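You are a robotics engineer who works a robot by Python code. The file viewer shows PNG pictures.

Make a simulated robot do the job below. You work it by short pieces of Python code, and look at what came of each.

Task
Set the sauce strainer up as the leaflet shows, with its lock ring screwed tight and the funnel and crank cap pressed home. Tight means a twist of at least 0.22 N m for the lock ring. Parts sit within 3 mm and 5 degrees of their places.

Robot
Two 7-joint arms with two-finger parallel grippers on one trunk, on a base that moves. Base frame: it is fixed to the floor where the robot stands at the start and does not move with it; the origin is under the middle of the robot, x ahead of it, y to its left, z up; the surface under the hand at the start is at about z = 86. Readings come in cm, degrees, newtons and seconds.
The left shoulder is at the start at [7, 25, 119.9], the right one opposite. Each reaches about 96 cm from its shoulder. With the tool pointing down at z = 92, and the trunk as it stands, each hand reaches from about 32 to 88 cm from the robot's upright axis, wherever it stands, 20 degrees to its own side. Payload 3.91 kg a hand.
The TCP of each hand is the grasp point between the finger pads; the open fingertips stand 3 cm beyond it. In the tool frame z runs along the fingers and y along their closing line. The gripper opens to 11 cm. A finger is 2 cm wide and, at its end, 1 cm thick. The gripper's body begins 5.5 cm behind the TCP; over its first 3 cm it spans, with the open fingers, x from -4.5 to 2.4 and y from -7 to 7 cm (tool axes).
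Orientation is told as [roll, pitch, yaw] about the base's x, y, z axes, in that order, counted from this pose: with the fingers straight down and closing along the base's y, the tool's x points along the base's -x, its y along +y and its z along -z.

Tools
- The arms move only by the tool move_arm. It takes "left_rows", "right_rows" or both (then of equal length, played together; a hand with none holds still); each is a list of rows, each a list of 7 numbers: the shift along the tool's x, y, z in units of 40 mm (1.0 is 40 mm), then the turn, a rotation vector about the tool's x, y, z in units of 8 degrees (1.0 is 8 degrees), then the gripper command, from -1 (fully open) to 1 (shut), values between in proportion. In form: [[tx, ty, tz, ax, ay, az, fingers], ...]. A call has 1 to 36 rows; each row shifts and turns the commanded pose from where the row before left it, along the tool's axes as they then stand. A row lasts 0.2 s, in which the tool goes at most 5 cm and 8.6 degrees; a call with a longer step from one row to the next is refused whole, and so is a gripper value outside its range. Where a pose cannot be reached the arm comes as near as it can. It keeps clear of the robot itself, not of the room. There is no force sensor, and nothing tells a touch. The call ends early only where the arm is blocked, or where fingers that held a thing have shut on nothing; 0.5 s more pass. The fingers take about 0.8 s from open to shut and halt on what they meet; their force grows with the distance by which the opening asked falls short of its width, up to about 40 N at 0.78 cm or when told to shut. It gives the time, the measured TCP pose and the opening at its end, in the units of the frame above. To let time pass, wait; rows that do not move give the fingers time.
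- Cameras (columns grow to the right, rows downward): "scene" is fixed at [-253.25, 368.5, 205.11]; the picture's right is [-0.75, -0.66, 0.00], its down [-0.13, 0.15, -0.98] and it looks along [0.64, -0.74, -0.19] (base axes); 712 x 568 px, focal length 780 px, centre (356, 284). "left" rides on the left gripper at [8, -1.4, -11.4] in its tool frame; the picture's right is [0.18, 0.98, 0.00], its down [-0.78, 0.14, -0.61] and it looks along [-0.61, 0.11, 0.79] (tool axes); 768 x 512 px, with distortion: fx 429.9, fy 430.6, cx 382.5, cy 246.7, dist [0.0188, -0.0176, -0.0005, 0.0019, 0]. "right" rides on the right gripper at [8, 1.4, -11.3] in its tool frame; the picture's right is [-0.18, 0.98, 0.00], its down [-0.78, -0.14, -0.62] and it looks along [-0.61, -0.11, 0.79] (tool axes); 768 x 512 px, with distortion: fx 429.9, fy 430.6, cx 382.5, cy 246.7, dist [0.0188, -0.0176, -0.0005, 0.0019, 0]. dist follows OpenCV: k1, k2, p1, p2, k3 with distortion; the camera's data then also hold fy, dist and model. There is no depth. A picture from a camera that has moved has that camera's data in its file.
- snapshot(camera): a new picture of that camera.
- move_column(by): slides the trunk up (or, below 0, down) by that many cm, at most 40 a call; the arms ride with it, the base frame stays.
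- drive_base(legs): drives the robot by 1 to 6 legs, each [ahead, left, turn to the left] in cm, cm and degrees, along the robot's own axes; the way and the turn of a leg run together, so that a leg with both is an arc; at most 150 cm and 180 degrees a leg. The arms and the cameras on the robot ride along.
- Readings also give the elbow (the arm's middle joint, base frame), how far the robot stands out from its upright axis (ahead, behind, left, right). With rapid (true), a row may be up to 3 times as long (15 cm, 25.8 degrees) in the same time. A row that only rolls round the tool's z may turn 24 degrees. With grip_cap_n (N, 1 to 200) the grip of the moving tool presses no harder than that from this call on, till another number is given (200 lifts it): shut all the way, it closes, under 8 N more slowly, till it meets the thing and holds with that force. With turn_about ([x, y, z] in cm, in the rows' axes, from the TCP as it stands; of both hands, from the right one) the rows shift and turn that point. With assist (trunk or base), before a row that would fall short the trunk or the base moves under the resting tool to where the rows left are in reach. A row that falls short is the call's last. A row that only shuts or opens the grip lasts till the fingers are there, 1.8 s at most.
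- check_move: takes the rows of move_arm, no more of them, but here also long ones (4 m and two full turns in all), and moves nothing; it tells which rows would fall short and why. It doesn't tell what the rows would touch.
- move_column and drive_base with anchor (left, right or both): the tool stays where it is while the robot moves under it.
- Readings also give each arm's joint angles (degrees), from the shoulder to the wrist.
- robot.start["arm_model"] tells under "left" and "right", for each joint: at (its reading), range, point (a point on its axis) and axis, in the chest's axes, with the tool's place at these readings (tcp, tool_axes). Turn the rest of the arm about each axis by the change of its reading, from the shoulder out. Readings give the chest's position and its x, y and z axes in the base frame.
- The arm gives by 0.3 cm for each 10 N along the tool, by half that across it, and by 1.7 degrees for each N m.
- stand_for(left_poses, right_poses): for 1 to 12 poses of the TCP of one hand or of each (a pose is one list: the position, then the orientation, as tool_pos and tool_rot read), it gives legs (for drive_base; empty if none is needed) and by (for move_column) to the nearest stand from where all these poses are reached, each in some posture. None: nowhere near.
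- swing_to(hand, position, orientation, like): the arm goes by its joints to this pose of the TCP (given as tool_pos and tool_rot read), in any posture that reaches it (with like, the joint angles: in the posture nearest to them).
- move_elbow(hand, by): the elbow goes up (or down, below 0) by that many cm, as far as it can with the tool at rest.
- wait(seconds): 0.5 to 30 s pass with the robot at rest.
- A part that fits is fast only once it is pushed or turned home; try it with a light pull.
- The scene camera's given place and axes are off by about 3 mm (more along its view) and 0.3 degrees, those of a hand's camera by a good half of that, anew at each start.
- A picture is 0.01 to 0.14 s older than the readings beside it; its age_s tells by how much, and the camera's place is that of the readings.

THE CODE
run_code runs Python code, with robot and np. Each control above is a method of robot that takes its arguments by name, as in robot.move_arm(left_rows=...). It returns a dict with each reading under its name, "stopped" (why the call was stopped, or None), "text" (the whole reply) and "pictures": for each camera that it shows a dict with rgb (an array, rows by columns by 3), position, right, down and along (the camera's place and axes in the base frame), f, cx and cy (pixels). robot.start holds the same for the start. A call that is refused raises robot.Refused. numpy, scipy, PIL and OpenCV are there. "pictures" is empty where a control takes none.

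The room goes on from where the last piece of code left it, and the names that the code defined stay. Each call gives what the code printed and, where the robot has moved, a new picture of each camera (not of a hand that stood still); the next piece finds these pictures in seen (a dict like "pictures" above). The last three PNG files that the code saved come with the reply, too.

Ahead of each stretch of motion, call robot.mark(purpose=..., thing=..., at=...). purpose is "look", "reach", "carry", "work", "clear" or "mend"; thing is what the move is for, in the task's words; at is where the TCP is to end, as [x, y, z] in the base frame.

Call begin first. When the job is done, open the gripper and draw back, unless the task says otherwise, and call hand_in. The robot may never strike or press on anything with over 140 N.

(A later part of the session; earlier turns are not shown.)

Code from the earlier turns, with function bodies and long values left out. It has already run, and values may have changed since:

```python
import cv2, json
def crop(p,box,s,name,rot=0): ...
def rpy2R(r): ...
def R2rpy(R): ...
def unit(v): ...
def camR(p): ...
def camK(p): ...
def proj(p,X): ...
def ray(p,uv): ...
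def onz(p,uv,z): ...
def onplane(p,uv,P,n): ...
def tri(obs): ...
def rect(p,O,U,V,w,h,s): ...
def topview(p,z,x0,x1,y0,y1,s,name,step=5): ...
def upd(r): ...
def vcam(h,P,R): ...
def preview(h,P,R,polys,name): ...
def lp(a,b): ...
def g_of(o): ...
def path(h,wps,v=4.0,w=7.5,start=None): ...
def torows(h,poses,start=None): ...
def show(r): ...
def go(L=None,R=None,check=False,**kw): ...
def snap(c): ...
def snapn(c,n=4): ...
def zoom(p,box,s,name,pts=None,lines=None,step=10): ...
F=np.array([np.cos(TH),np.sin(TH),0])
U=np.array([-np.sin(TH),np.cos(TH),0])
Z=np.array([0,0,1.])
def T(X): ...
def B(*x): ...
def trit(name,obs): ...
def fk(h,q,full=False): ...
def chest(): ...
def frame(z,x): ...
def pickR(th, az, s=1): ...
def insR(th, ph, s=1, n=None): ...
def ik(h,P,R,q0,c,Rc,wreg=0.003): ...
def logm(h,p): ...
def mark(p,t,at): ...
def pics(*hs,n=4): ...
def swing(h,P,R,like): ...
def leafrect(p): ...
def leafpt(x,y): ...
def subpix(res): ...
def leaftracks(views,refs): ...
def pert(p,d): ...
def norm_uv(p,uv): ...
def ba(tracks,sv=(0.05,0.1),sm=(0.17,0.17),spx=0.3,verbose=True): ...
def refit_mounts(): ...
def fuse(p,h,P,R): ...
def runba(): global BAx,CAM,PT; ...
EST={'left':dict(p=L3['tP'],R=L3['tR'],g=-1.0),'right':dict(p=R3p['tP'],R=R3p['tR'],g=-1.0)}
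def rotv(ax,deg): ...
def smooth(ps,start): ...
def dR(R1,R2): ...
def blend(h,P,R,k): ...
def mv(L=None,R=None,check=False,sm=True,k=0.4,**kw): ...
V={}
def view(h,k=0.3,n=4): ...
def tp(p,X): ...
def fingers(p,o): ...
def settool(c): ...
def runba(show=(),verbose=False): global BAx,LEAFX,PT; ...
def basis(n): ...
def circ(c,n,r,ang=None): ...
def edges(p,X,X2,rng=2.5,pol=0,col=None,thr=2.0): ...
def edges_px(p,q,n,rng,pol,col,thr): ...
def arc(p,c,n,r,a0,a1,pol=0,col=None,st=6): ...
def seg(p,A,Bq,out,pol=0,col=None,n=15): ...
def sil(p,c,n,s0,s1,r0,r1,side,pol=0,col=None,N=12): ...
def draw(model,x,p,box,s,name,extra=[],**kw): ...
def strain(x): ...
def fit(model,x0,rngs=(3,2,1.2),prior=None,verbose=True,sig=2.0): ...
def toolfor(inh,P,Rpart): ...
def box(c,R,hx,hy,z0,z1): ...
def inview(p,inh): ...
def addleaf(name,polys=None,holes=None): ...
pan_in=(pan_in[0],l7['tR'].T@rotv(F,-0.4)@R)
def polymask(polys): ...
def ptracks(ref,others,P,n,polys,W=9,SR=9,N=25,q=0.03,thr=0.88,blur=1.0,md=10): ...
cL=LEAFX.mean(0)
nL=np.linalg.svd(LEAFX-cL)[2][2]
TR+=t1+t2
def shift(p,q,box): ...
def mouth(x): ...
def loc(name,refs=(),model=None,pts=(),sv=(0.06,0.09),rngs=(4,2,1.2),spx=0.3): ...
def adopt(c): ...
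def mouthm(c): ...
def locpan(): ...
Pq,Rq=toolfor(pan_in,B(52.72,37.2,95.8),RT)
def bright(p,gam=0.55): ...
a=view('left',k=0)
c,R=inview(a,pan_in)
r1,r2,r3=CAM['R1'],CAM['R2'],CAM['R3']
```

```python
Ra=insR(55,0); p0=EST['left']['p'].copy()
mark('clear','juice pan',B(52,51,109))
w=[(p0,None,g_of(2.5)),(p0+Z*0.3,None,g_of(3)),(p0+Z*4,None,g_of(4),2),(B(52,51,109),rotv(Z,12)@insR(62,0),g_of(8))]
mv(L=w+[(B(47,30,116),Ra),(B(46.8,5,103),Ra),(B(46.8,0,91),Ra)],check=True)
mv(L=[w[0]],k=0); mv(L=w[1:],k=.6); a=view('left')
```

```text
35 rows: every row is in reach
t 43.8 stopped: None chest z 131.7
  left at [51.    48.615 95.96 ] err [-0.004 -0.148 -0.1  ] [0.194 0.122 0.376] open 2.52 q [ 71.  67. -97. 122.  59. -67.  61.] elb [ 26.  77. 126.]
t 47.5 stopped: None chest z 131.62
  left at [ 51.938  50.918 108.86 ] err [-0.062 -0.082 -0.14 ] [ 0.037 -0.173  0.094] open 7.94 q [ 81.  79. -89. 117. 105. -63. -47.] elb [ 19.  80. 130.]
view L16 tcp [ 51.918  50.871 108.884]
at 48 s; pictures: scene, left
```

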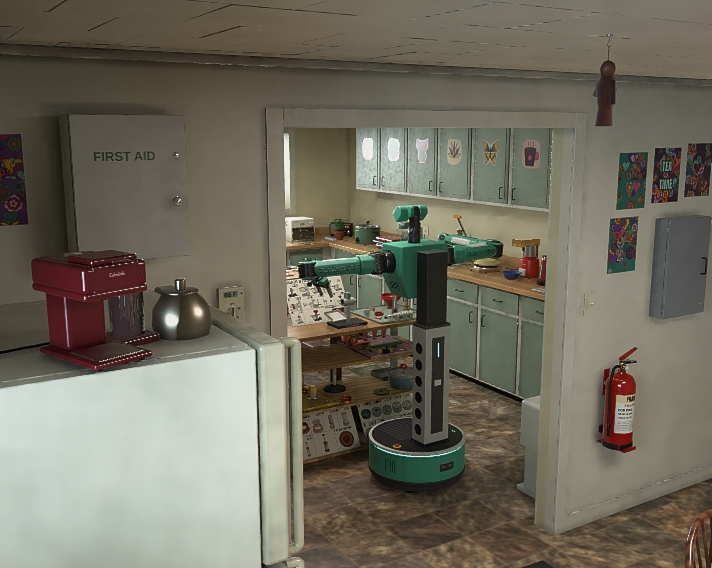

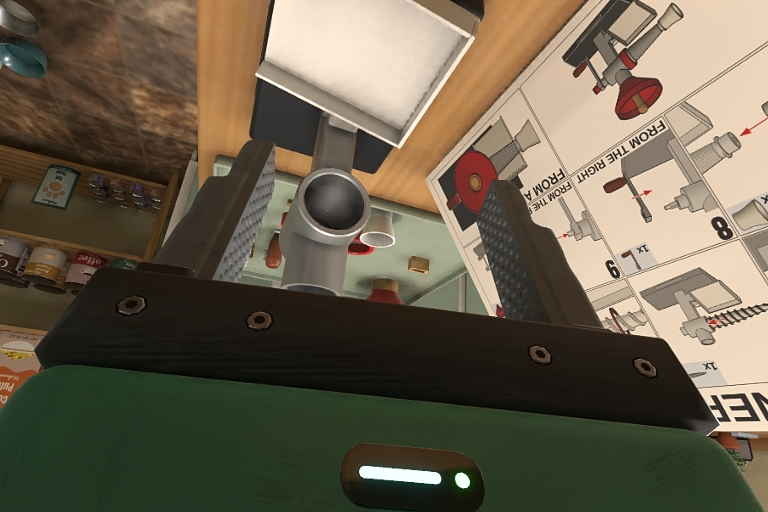

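```python
def gmask(name,extra=[]):
    c=CAM[name]; o=V[name]['open']; h=c['h']; m=np.full((512,768),255,np.uint8)
    body={'left':[(30,352),(97,262),(672,334),(726,428),(768,462),(768,512),(0,512),(0,385)],'right':[(20,415),(85,325),(675,256),(745,345),(768,380),(768,512),(0,512),(0,450)]}[h]
    cv2.fillPoly(m,[np.array(body)],0)
    for s in(1,-1):
        for (z0,z1,t) in((3.1,0.4,1.15),(0.6,-5.5,1.8)):
            q=proj(c,tp(c,[[x,s*(o/2+y),z] for x in(-1.1,1.15) for y in(-.1,t) for z in(z0,z1)])); cv2.fillConvexPoly(m,cv2.convexHull(q.astype(np.int32)),0)
    for q in extra: cv2.fillPoly(m,[np.array(q,np.int32)],0)
    V[name]['mask']=m; return m
gmask('L16')
leaf16=[[(430,178),(590,3),(765,3),(765,425),(725,420),(675,332),(610,320),(560,225),(520,178),(485,178),(474,215),(492,300)]]
t=ptracks('L16',['L3','L0','L1','L7'],cL,nL,leaf16,W=9,N=40,md=16); TR+=t
runba(['slot']); 
l0,l3,l8,l16=[CAM[k] for k in('L0','L3','L8','L16')]
def strain(x):
    a,bm,z,ro,ri,bt,zt,rto,bb,rb,yaw,ch=x; n=rotv(Z,yaw)@U; M=B(a,bm,z); ax=lambda b:M+n*(b-bm); Tt=ax(bt)+Z*(zt-z)
    return [arc(l0,Tt,Z,rto,-100,-50,-1),arc(l0,Tt,Z,rto,10,40,-1),arc(l0,Tt,Z,rto,130,230,-1),arc(l3,Tt,Z,rto,60,200,-1),arc(l3,Tt,Z,rto,-20,20,0),
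      arc(l8,M,n,ro,-30,20,0),arc(l8,M,n,ro,220,300,0),arc(l8,M-n*ch,n,ri,-130,10,1),arc(l3,M-n*ch,n,ri,-150,0,1),arc(l3,M,n,ro,-50,30,0),arc(l0,M,n,ro,60,190,0),
      arc(l16,M-n*ch,n,ri,-170,-10,1),arc(l16,M,n,ro,-180,0,0),arc(l0,ax(bb),n,rb,70,160,0),
      sil(l0,M,n,-6.8,-5.6,ro,ro,1),sil(l0,M,n,-6.8,-.3,ro,ro,-1),sil(l3,M,n,-2,-.3,ro,ro,1),sil(l3,M,n,-6.5,-3.5,ro,ro,-1),sil(l0,M,n,-8.8,-7.6,rb,rb,1),sil(l0,M,n,-8.8,-7.6,rb,rb,-1),sil(l16,M,n,-6.5,-.5,ro,ro,-1)]
xs=fit(strain,[52.71,38.28,101,2.52,2.04,34.8,106.45,2.1,29.05,1.25,0,0.05])
draw(strain,xs,l16,(265,150,385,300),7,'a.png')
def plate(x):
    a,b,z,yaw,ha,hb=x; R=rotv(Z,yaw); f,u=R@F,R@U; c=B(a,b,z); z0=-1.0
    return [seg(l0,c+f*ha-u*10,c+f*ha-u*6,f,1),seg(l0,c+f*ha+u*10,c+f*ha+u*10.3,f,1,n=3),seg(l0,c+u*hb-f*6,c+u*hb+f*6,u,1),seg(l0,c-u*hb-f*6,c-u*hb+f*6,-u,1),
      seg(l3,c+f*ha-u*4,c+f*ha+u*10,f,1),seg(l3,c-u*hb-f*6,c-u*hb+f*3,-u,1),seg(CAM['R3'],c+f*ha-u*10,c+f*ha+u*6,f,1),seg(CAM['R3'],c-f*ha-u*10,c-f*ha+u*9,-f,1),seg(l16,c-u*hb-f*3,c-u*hb+f*6,-u,1),seg(l16,c-f*ha-u*10,c-f*ha+u*0,-f,1)]
xp=fit(plate,[52.7,35,87.5,0,7,11]); draw(plate,xp,l3,(220,0,470,190),5,'b.png')
```

```text
L16 40 tracks {'L3': 21, 'L0': 18, 'L1': 29, 'L7': 0}
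mounts [ 0.    -0.077 -0.155 -0.145  0.022  0.017  0.097  0.09   0.153 -0.051  0.153 -0.135]
slot NL [51.545 37.566 92.975] [ 0.2 -0.1 -0.3  0.1 -0.1  0.3]
slot NR [51.544 36.87  92.987] [ 0.1 -0.  -0.1 -0.  -0.1  0.1]
slot FL [53.935 37.5   92.897] [ 0.1  0.  -0.1  0.1]
slot FR [53.903 36.814 92.933] [ 0.  0. -0.  0.]
fit [ 52.73   38.218 101.039   2.54    2.042  34.78  106.541   2.097  28.976   1.248  -0.622   0.015] 
 sd [0.005 0.006 0.006 0.004 0.006 0.009 0.01  0.006 0.009 0.01  0.07  0.007] 
  [(9, 0.07, 0.07), (6, 0.09, 0.15), (17, -0.16, 0.17), (24, 0.08, 0.08), (7, -0.04, 0.04), (5, -0.22, 0.22), (12, -0.24, 0.37), (24, -0.03, 0.08), (26, 0.33, 0.33), (13, 0.19, 0.19), (21, 0.06, 0.19), (27, -0.07, 0.07), (29, 0.08, 0.31), (16, 0.02, 0.08), (12, -0.03, 0.09), (9, -0.0, 0.13), (11, -0.03, 0.03), (12, 0.13, 0.13), (12, 0.17, 0.25), (9, -0.23, 0.23), (10, -0.04, 0.06)]
fit [52.551 34.626 88.757 -0.186  6.754 10.804] 
 sd [0.009 0.009 0.025 0.053 0.009 0.011] 
  [(15, -0.06, 0.06), (3, -0.05, 0.05), (15, -0.04, 0.08), (15, -0.02, 0.11), (15, 0.08, 0.08), (4, -0.32, 0.32), (15, -0.06, 0.06), (15, -0.1, 0.1), (4, 0.02, 0.15), (13, 0.0, 0.25)]
at 48 s; pictures: a.png, b.png
```

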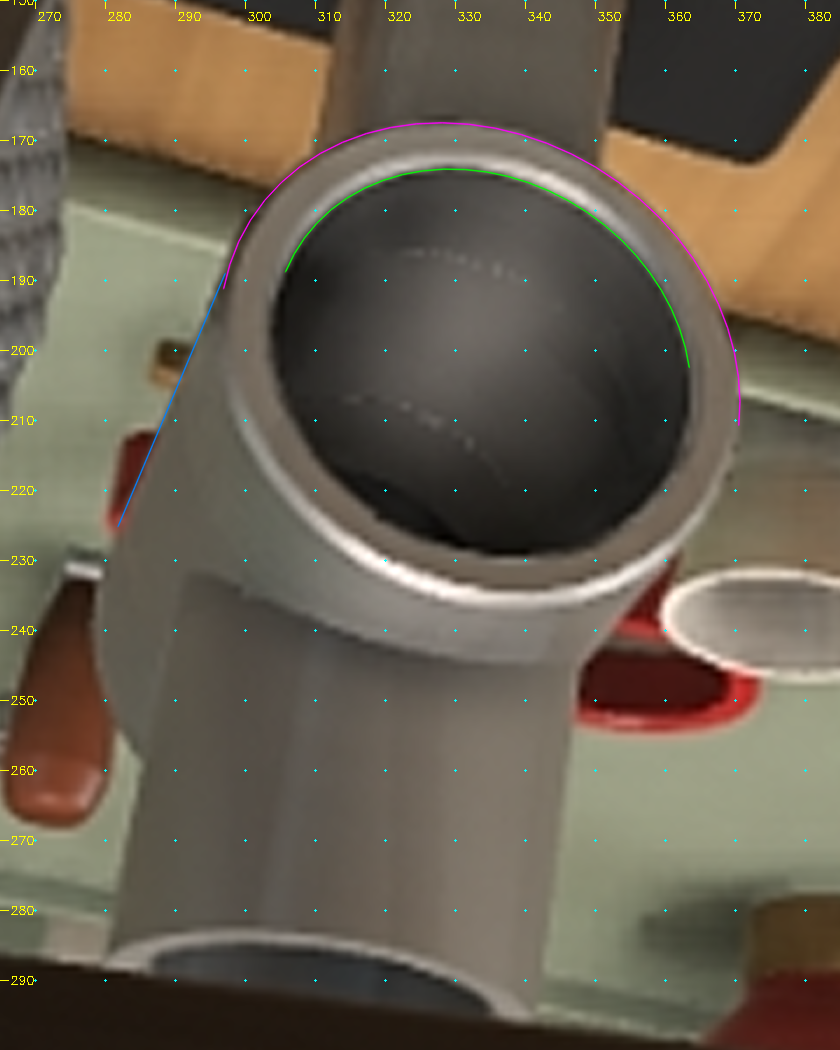

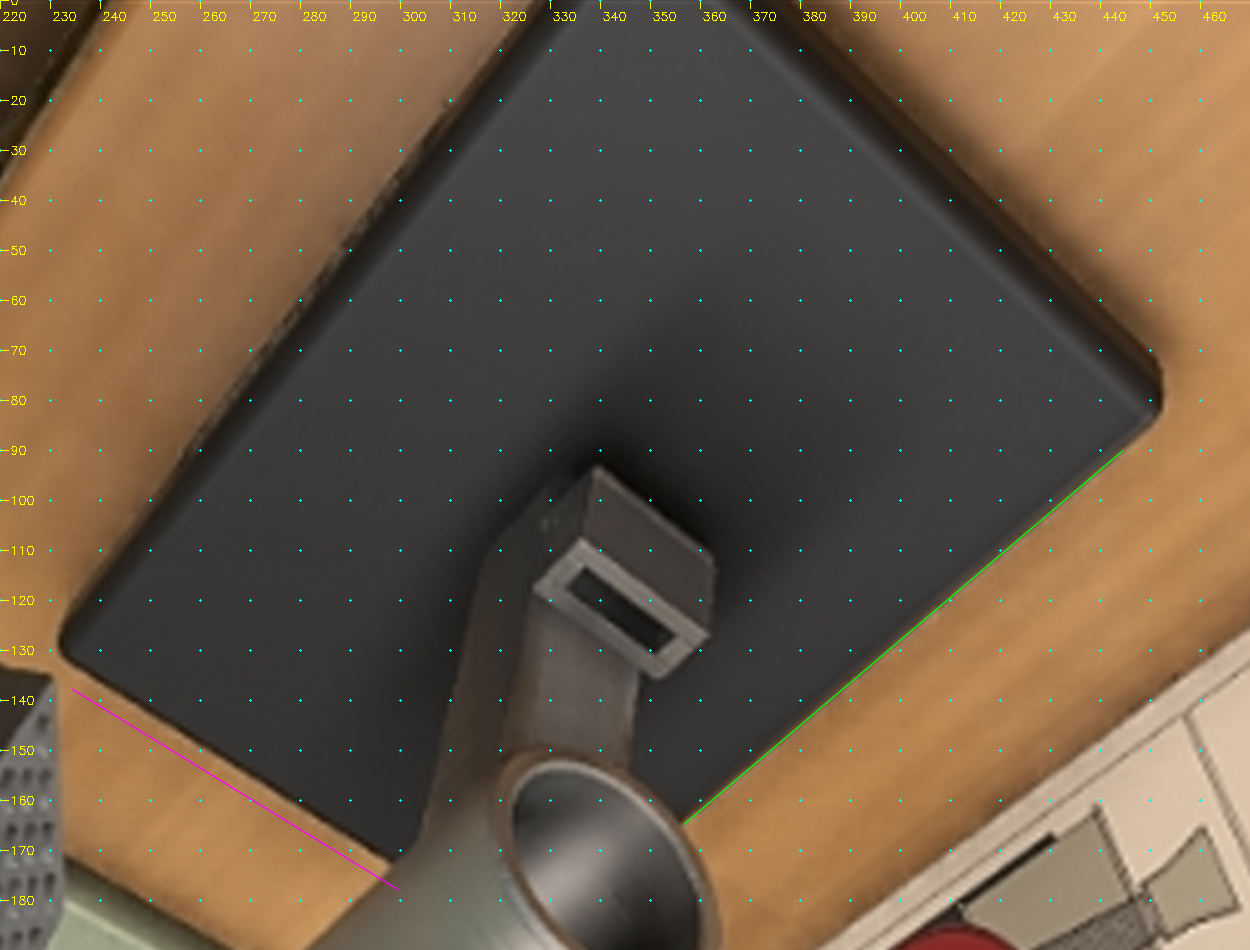

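```python
def lineyaw(p,uv0,uv1,z=87.8):
    q=np.linspace(uv0,uv1,40); t=unit(np.array(uv1)-uv0); n=np.tile([t[1],-t[0]],(40,1)); e,n,ok=edges_px(p,q,n,2.5,0,None,3)
    X=np.array([T(onz(p,u,z)) for u in e[ok]]); d=np.linalg.svd(X-X.mean(0))[2][0]; y=(np.degrees(np.arctan2(d[1],d[0]))+45)%90-45; return round(y,2),X.mean(0),ok.sum()
print(lineyaw(l3,(360,161.5),(446,88)),lineyaw(l3,(237,135),(294,170)),lineyaw(l0,(432,196),(484,123)),lineyaw(l0,(286,127),(324,32)))
AX=rotv(Z,-0.3)@U; MO=B(52.73,38.26,101.04)
Ra=rotv(Z,-0.2)@insR(55,0); Gp=B(46.84,-1.5,89.25); Pa=Gp-Ra[:,2]*2.2
mark('reach','auger',Pa)
w=[(B(49,44,115),None,g_of(7)),(B(46.5,20,114),Ra),(B(46.8,6,103),Ra,g_of(5.2)),(Pa+Z*4.5+U*1.5,Ra)]
mv(L=w,k=.6); a=view('left'); b=view('right')
```

```text
(np.float64(-0.33), array([59.798, 37.918, 87.8  ]), np.int64(40)) (np.float64(-0.32), array([50.579, 23.565, 87.8  ]), np.int64(40)) (np.float64(-0.34), array([52.507, 45.817, 87.8  ]), np.int64(40)) (np.float64(-0.32), array([52.313, 23.812, 87.8  ]), np.int64(40))
t 52.1 stopped: None chest z 131.73
  left at [46.763  1.253 95.62 ] err [-0.081 -0.009  0.068] [ 0.     0.082 -0.057] open 5.21 q [ 68.  13. -99. 104.  64. -47.   4.] elb [ 47.  49. 117.]
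view L17 tcp [46.814  1.277 95.607]
view R18 tcp [ 49.96  -30.01  118.154]
at 52 s; pictures: scene, left
```

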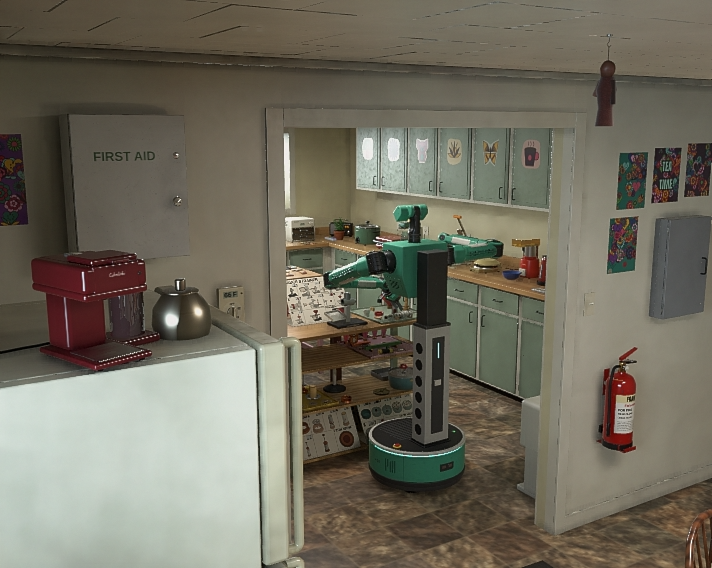

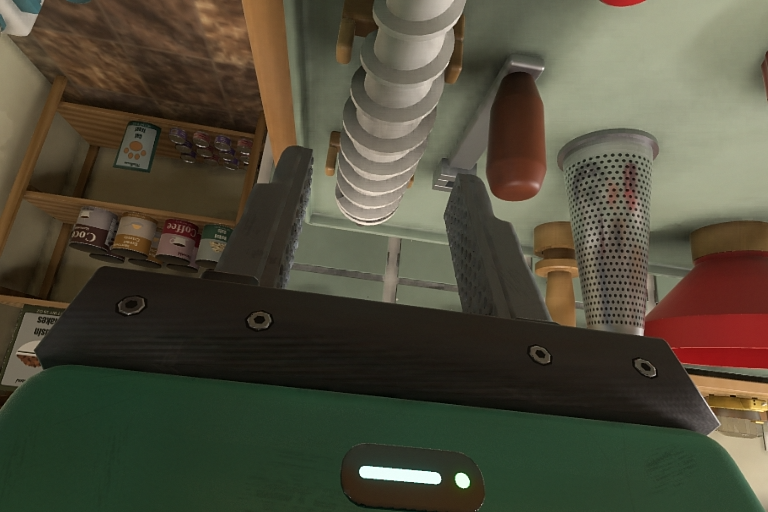

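```python
AX=rotv(Z,-0.33)@U; AF=rotv(Z,-0.33)@F
l17=a; r1,r2,r3=CAM['R1'],CAM['R2'],CAM['R3']
def augaxis(x): return B(x[:3]),unit(U+F*np.tan(np.radians(x[3]))+Z*np.tan(np.radians(x[4])))
def auger(x):
    D,n=augaxis(x); rd,rc,rc2,ln=x[5:9]; o=[]
    for s in(1,-1):
        o+=[sil(r1,D,n,.1,.3,rd,rd,s,-1,N=3),sil(r1,D,n,18.6,19.2,.4,.4,s,-1,N=5),sil(r1,D,n,17.2,17.6,rc2,rc2-.03,s,-1,N=4)]
    o+=[arc(r3,D,n,rd,10,170,1),arc(r3,D,n,rd,-60,0,0),arc(r1,D,n,rd,10,170,0),arc(l17,D,n,rd,35,140,-1),seg(r1,D+n*ln+Z*.3-F*.25,D+n*ln+Z*.3+F*.25,n,-1,n=4)]
    return o
xa=fit(auger,[46.8,-9.9,89.35,0.3,-1,2.0,1.5,.75,19.4],rngs=(4,2,1.5))
D,n=augaxis(xa)
draw(auger,xa,l17,(310,0,500,240),5,'a.png',extra=[np.array([D,D+n*19])]); draw(auger,xa,r3,(440,25,530,195),7,'b.png',extra=[np.array([D-n*4.8,D+n*19.4])]); draw(auger,xa,r1,(275,0,570,80),5,'c.png',extra=[np.array([D-n*4.8,D+n*19.4])])
```

```text
fit [46.821 -9.791 89.516  0.188 -0.588  1.976  1.5    0.759 19.086] 
 sd [0.009 0.016 0.017 0.045 0.551 0.013 2.    0.013 0.076] 
  [(3, 0.35, 0.35), (4, 0.07, 0.07), (4, 0.05, 0.06), (3, -1.13, 1.13), (5, 0.74, 0.74), (4, -0.11, 0.23), (25, 0.07, 0.07), (11, -0.06, 0.07), (27, 0.14, 0.15), (18, -0.1, 0.15), (4, -0.03, 0.15)]
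at 52 s; pictures: a.png, b.png, c.png
```

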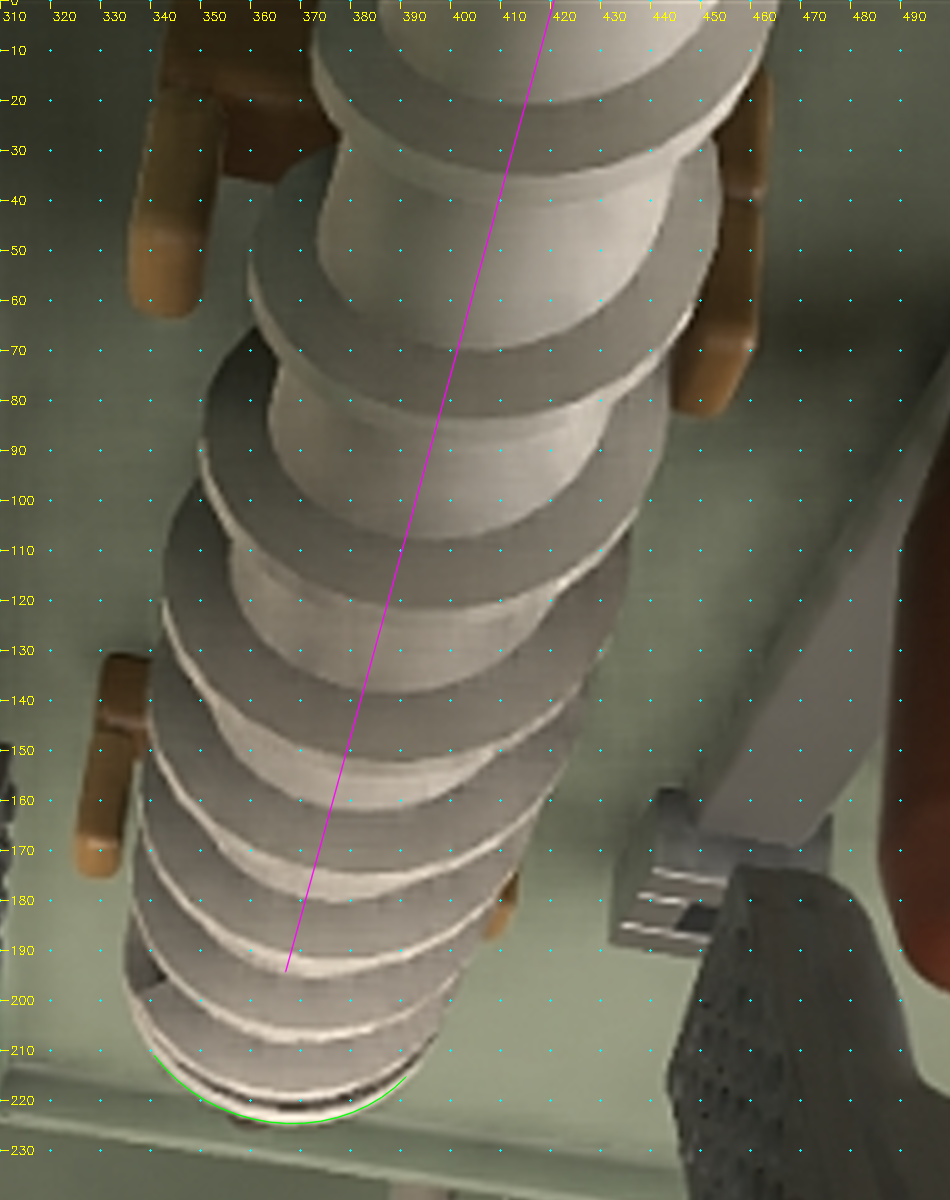

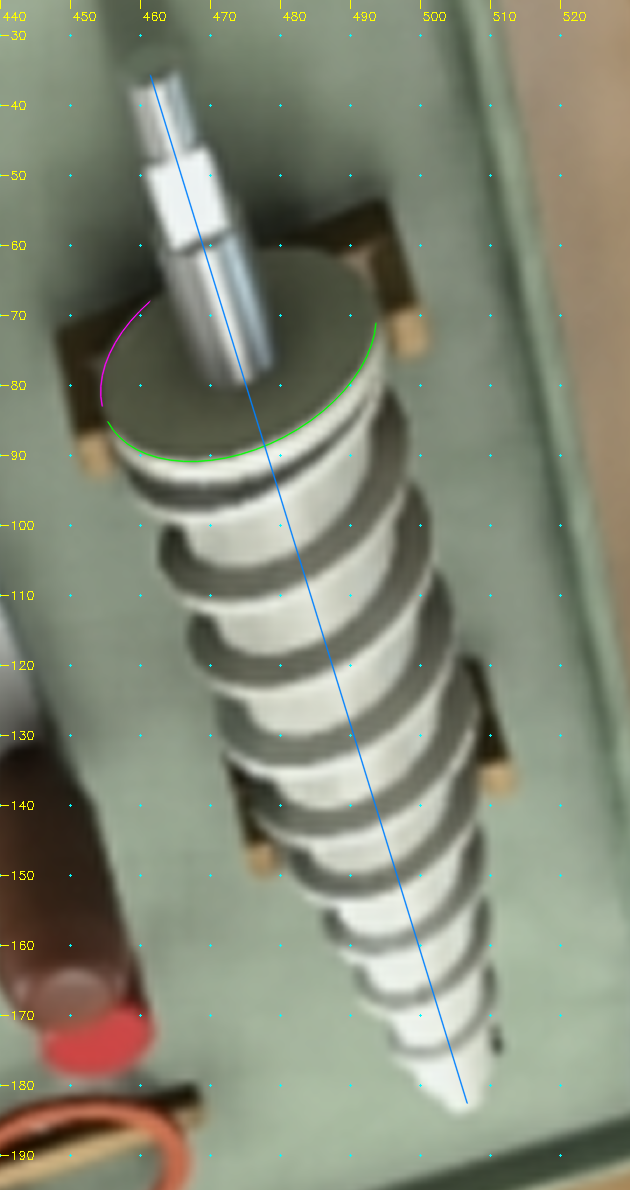

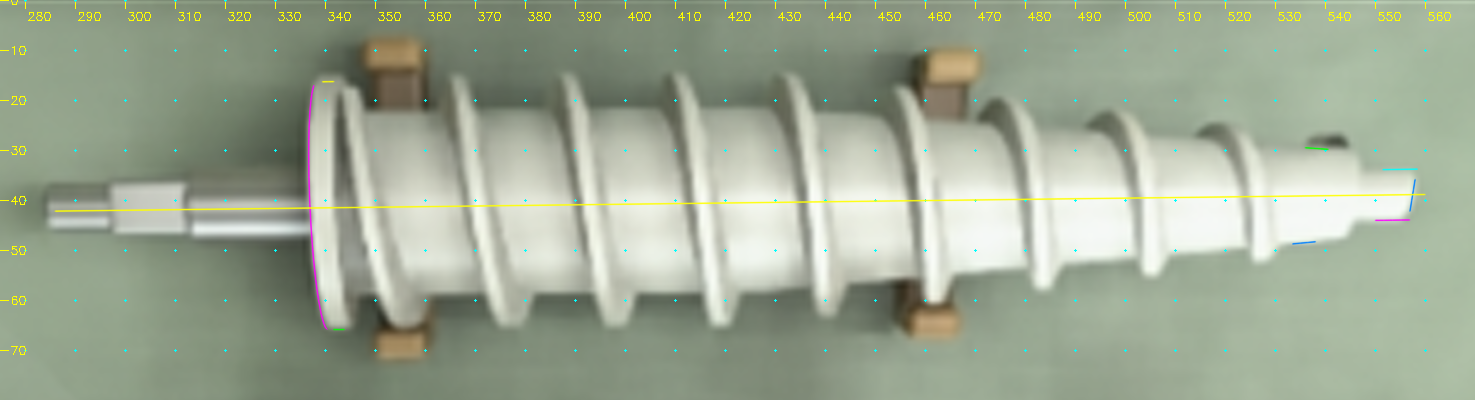

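```python
def helix(p,D,n,hx,i,side,a0,a1,pol,st=8,roll=0):
    rd,b0,pt,tk,b1,k=hx; e1,e2=basis(n)
    def f(ang,dr=0):
        s=b0+pt*(i-(ang-roll)/360); r=rd-k*np.maximum(0,s-b1)+dr; t=np.radians(ang)
        return D+np.outer(s+side*tk/2,n)+(r*np.cos(t))[:,None]*e1+(r*np.sin(t))[:,None]*e2
    ang=np.arange(a0,a1+.1,st); return (p,f(ang),f(ang+1),f(ang,.03),pol,None)
def auger2(x):
    D,n=augaxis(x); hx=x[5:11]; rd=hx[0]
    o=[arc(r3,D,n,rd,10,170,1),arc(r3,D,n,rd,-60,0,0),arc(r1,D,n,rd,10,170,0),arc(l17,D,n,rd,35,140,-1)]
    for i in range(1,9): o.append(helix(r3,D,n,hx,i,-1,20,160,1))
    for i in range(1,7): o.append(helix(l17,D,n,hx,i,1,10,175,1))
    for i in range(3,9): o.append(helix(r1,D,n,hx,i,-1,20,160,1))
    return o
print([T(onz(r1,uv,89.45))[1]+9.79 for uv in[(377,64),(398,64),(419,64),(440.5,62),(462,59),(483.5,57),(505.3,54),(527,51)]])
xa2=fit(auger2,[46.82,-9.79,89.5,0.2,-1,1.98,1.55,1.91,.25,7.5,.09],rngs=(3,2,1.5,1.2))
D,n=augaxis(xa2)
draw(auger2,xa2,l17,(310,0,500,240),5,'a.png'); draw(auger2,xa2,r3,(440,25,530,195),7,'b.png'); draw(auger2,xa2,r1,(275,0,570,80),5,'c.png')
```

```text
[np.float64(3.308969133939411), np.float64(5.218133021899408), np.float64(7.1209548372732545), np.float64(9.053638000303517), np.float64(10.96545120485195), np.float64(12.866962491100082), np.float64(14.770620540632407), np.float64(16.647369205263477)]
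fit [46.829 -9.79  89.517  0.123 -0.501  1.967  1.37   1.905  0.119  7.939  0.106] 
 sd [0.006 0.006 0.009 0.034 0.069 0.005 0.011 0.001 0.015 0.051 0.001] 
  [(26, 0.06, 0.07), (11, -0.04, 0.08), (27, 0.21, 0.21), (18, -0.19, 0.19), (18, 0.07, 0.19), (18, 0.07, 0.07), (18, 0.08, 0.13), (18, 0.2, 0.2), (18, 0.08, 0.19), (18, 0.08, 0.08), (18, 0.02, 0.08), (18, -0.05, 0.12), (19, 0.33, 0.33), (19, 0.08, 0.08), (19, -0.16, 0.16), (21, -0.05, 0.08), (19, -0.05, 0.07), (19, 0.05, 0.07), (11, -0.06, 0.07), (13, -0.06, 0.07), (15, -0.05, 0.08), (16, -0.05, 0.08), (18, 0.08, 0.09), (18, -0.04, 0.04)]
at 52 s; pictures: a.png, b.png, c.png
```

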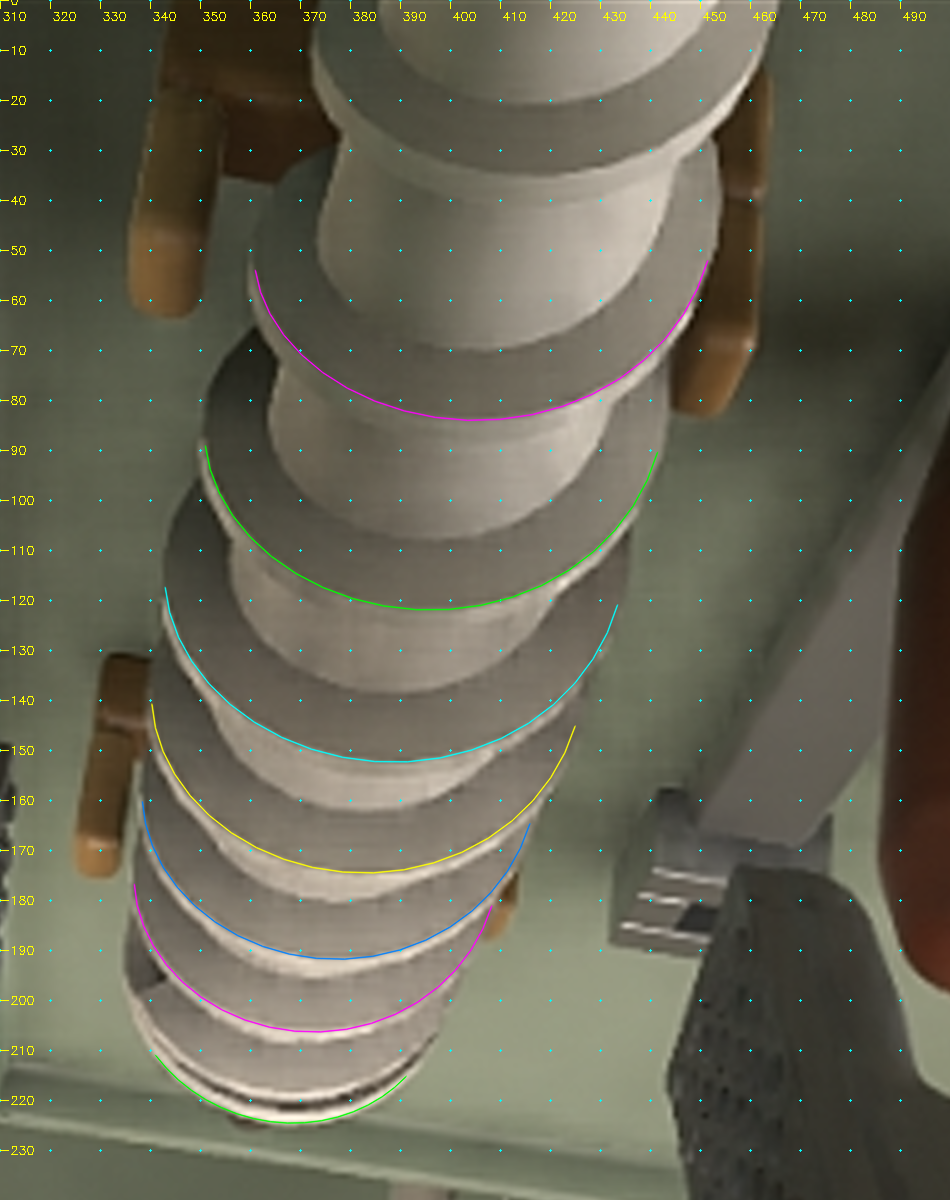

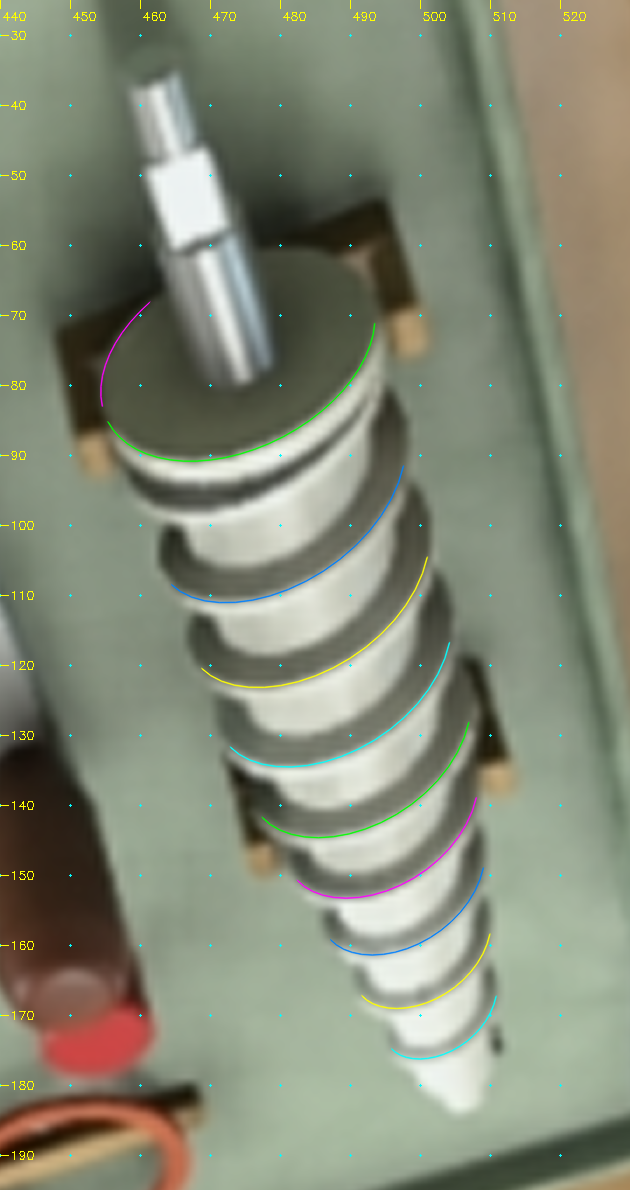

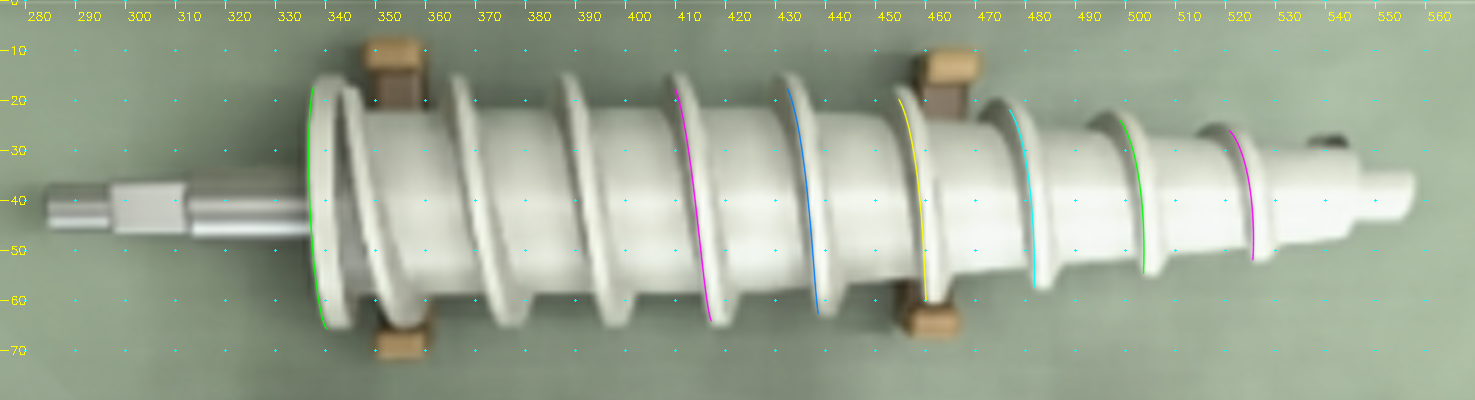

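```python
HX=xa2[5:11].copy()
Gp=D+n*8.4; Pa=Gp-Ra[:,2]*2.2; adopt(l17)
mv(L=[(Pa+Z*3+U*1,Ra,g_of(4.7),1.5),(Pa,Ra,None,1.2)],k=.3)
mv(L=[(None,None,1.0)],k=0.3); a=view('left')
def augfit(p,x0,extra=None,rngs=(4,3,2,1.2)):
    def m(x):
        D,n=augaxis(x); o=[arc(p,D,n,HX[0],50,130,0)]+[helix(p,D,n,HX,i,1,(30 if i<5 else -10),(150 if i<5 else 185),1,roll=x[5]) for i in range(3,8)]
        return o+(extra(D,n,x[5]) if extra else [])
    x=fit(m,x0,rngs=rngs,sig=np.array([.3,.3,.3,2,2,2])); return x,m
x,m=augfit(a,np.r_[xa2[:5],0]); draw(m,x,a,(270,0,520,310),4,'a.png',step=20)
```

```text
t 53.5 stopped: None chest z 131.78
  left at [46.988 -0.175 91.27 ] err [ 0.136 -0.046  0.024] [ 0.101  0.164 -0.115] open 4.72 q [  65.   11. -101.   99.   62.  -44.    2.] elb [ 46.  47. 115.]
t 54.3 stopped: None chest z 131.78
  left at [47.035 -0.192 91.27 ] err [ 0.143 -0.049  0.017] [ 0.071  0.278 -0.295] open 3.89 q [  65.   11. -101.   99.   62.  -44.    2.] elb [ 46.  47. 115.]
view L19 tcp [46.916 -0.203 91.232]
fit [46.864 -9.744 89.499  0.097 -0.336  0.091] 
 sd [0.009 0.027 0.006 0.042 0.058 1.982] 
  [(14, -0.01, 0.08), (16, -0.03, 0.09), (16, 0.09, 0.14), (4, -0.33, 0.52), (17, -0.05, 0.18), (17, 0.05, 0.14)]
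at 54 s; pictures: scene, left, a.png
```

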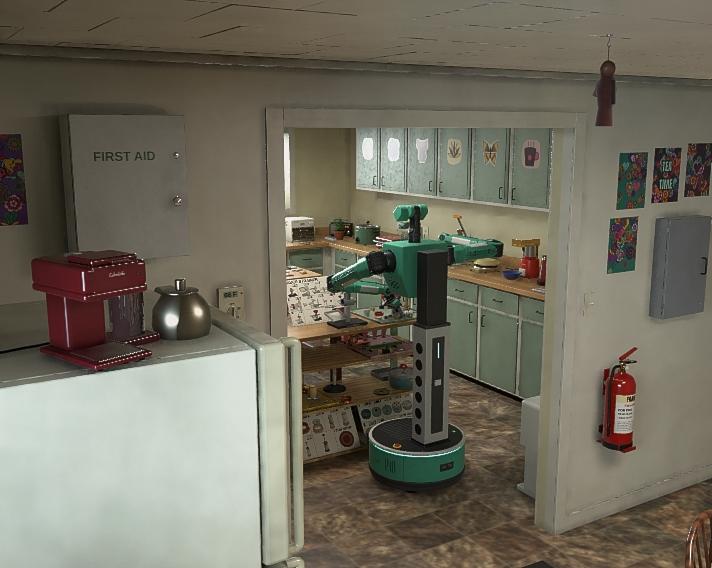

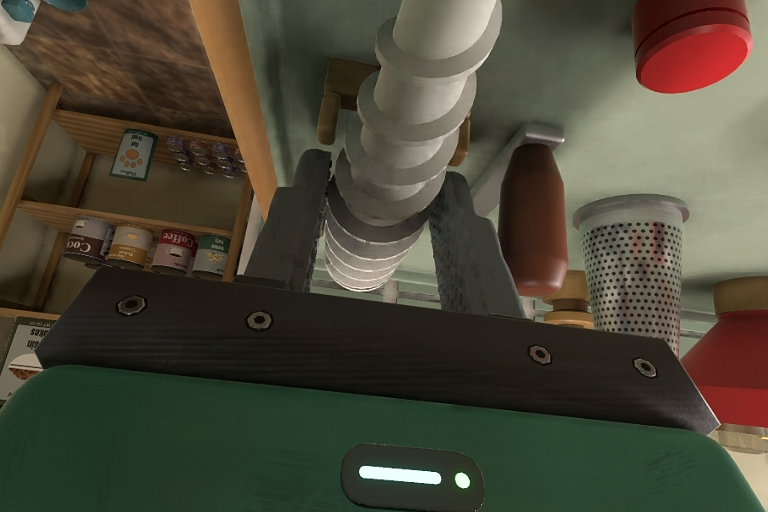

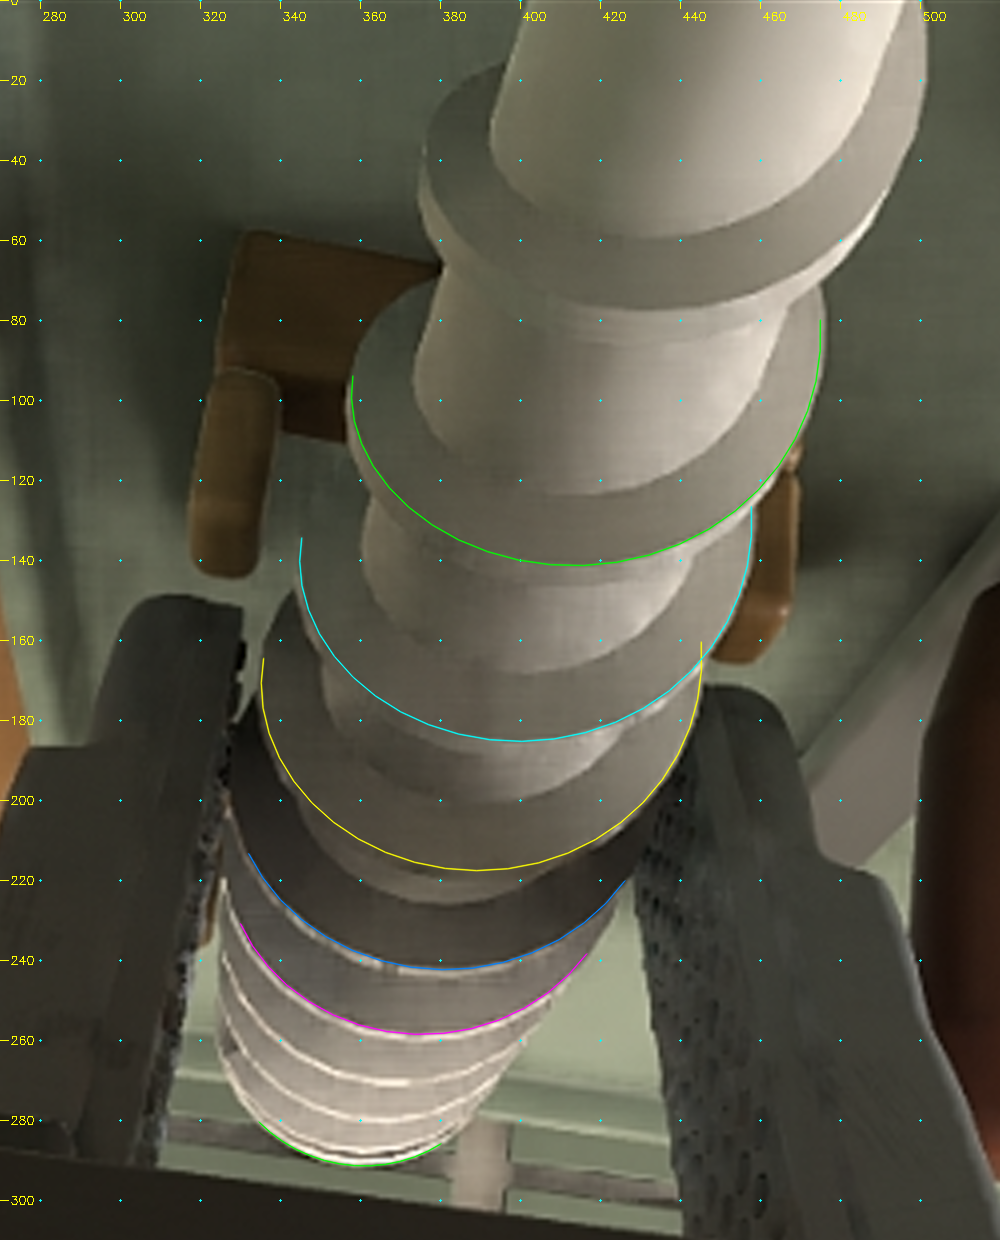

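```python
def axR(n,up=None):
    # part frame: y along n, z about up
    n=unit(n); up=Z if up is None else up; x=unit(np.cross(n,up)); return np.array([x,n,np.cross(x,n)]).T
def inhand(p,P,R): return (p['tR'].T@(P-p['tP']),p['tR'].T@R)
RS=axR(AX)
D,n=augaxis(x); aug_in=inhand(a,D,axR(n)); AUG0=a
Pq,Rq=toolfor(aug_in,MO+AX*6.3,RS); p0=EST['left']['p'].copy(); print(T(Pq))
w=[(p0+Z*3,None,None,1.0),(B(46,8,107),Rq),(B(45,22,112),Rq),(B(45.5,50,112),Rq),(Pq+Z*4+U*1.5,Rq),(Pq,Rq,None,2)]
mv(L=w+[(Pq-AX*13.3,Rq)],check=True)
mark('carry','auger',Pq-AX*13.3)
mv(L=w,k=.6); a=view('left')
```

```text
[ 52.856  54.091 102.828]
31 rows: every row is in reach
t 60.3 stopped: None chest z 131.77
  left at [ 52.684  54.105 102.78 ] err [-0.172  0.014 -0.048] [ 0.036 -0.213  0.227] open 3.89 q [ 73.  77. -90. 105. 116. -62. -76.] elb [ 20.  80. 129.]
view L20 tcp [ 52.591  54.084 102.853]
at 60 s; pictures: scene, left
```

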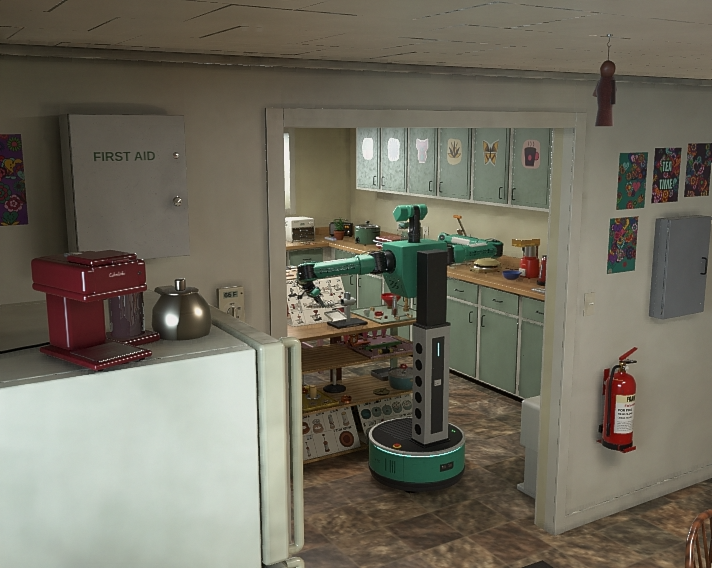

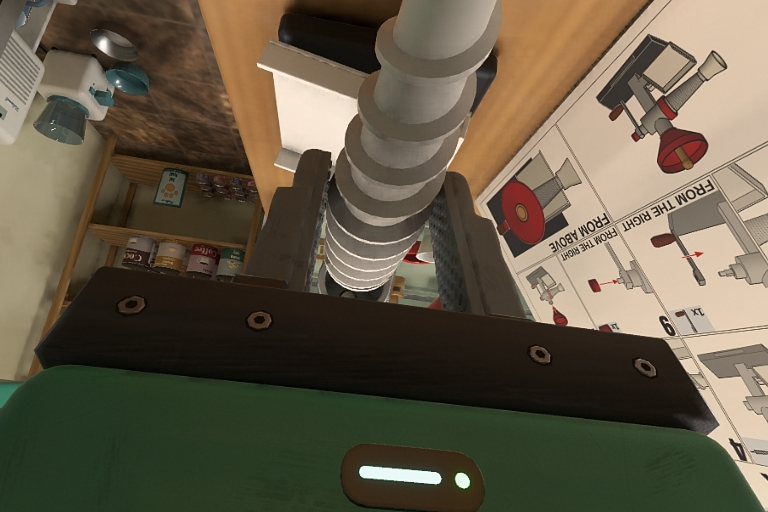

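```python
LREF=[('L16',cL,nL,leaf16,dict(W=9,N=45,md=14))]
def axrel(P,n=None):
    d=P-MO; s='[a %.3f  s %.3f  z %.3f]'%(d@AF,d@AX,d[2])
    return s if n is None else s+' yaw %.2f pitch %.2f'%(np.degrees(n@AF),np.degrees(n[2]))
def x_of(D,n): t=T(n); return np.r_[T(D),np.degrees(np.arctan2(t[0],t[1])),np.degrees(np.arctan2(t[2],t[1]))]
def locaug(a):
    gmask(a['name'],[[(320,0),(510,0),(440,300),(315,300)]]); a=loc(a['name'],LREF)
    D,R=inview(a,aug_in); x,m=augfit(a,np.r_[x_of(D,R[:,1]),0]); D2,n2=augaxis(x); print('pred',axrel(D,R[:,1]),'\nfit ',axrel(D2,n2))
    draw(m,x,a,(300,200,440,310),9,'a.png',extra=[circ(MO,AX,2.54),circ(MO,AX,2.04)]); return a,D2,n2
a,D,n=locaug(a); aug_in=inhand(a,D,axR(n)); blend('left',a['tP'],a['tR'],0.7)
Pq,Rq=toolfor(aug_in,MO+AX*0.5,RS)
mv(L=[(Pq,Rq,None,1.5)],k=0); a,D,n=locaug(view('left',k=0))
```

```text
L16 33 tracks {'L20': 33}
loc L20 [ 0.004 -0.037 -0.001 -0.005  0.003 -0.009] rms 0.1079737648270398 
 tcp [ 52.59   54.095 102.819] vs aim [-0.087  0.007 -0.018] [-0.016 -0.081  0.069]
fit [ 52.538  44.627 101.032   0.114   0.108   0.176] 
 sd [0.009 0.021 0.005 0.043 0.051 1.983] 
  [(14, -0.16, 0.16), (16, 0.03, 0.08), (16, 0.22, 0.22), (19, 0.08, 0.11), (23, -0.11, 0.18), (18, -0.11, 0.15)]
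pred [a -0.220  s 6.303  z -0.006] yaw -0.23 pitch -0.02 
fit  [a -0.229  s 6.366  z -0.008] yaw -0.22 pitch 0.11
t 61.9 stopped: None chest z 131.77
  left at [ 52.737  48.151 102.75 ] err [-0.084 -0.08  -0.059] [0.164 0.063 0.212] open 3.89 q [ 72.  73. -90. 110. 112. -58. -67.] elb [ 23.  79. 128.]
view L21 tcp [ 52.698  48.203 102.791]
L16 19 tracks {'L21': 19}
loc L21 [ 0.057 -0.018  0.044 -0.008 -0.003 -0.009] rms 0.34226832164656906 
 tcp [ 52.756  48.173 102.757] vs aim [-0.065 -0.058 -0.052] [0.153 0.015 0.227]
fit [ 52.702  38.71  100.961   0.117   0.167   0.148] 
 sd [0.009 0.02  0.005 0.044 0.05  1.983] 
  [(14, -0.17, 0.17), (15, -0.03, 0.08), (16, 0.21, 0.21), (16, 0.08, 0.13), (24, -0.05, 0.17), (22, -0.17, 0.18)]
pred [a -0.028  s 0.446  z -0.078] yaw -0.23 pitch 0.15 
fit  [a -0.031  s 0.450  z -0.079] yaw -0.21 pitch 0.17
at 62 s; pictures: scene, left, a.png
```

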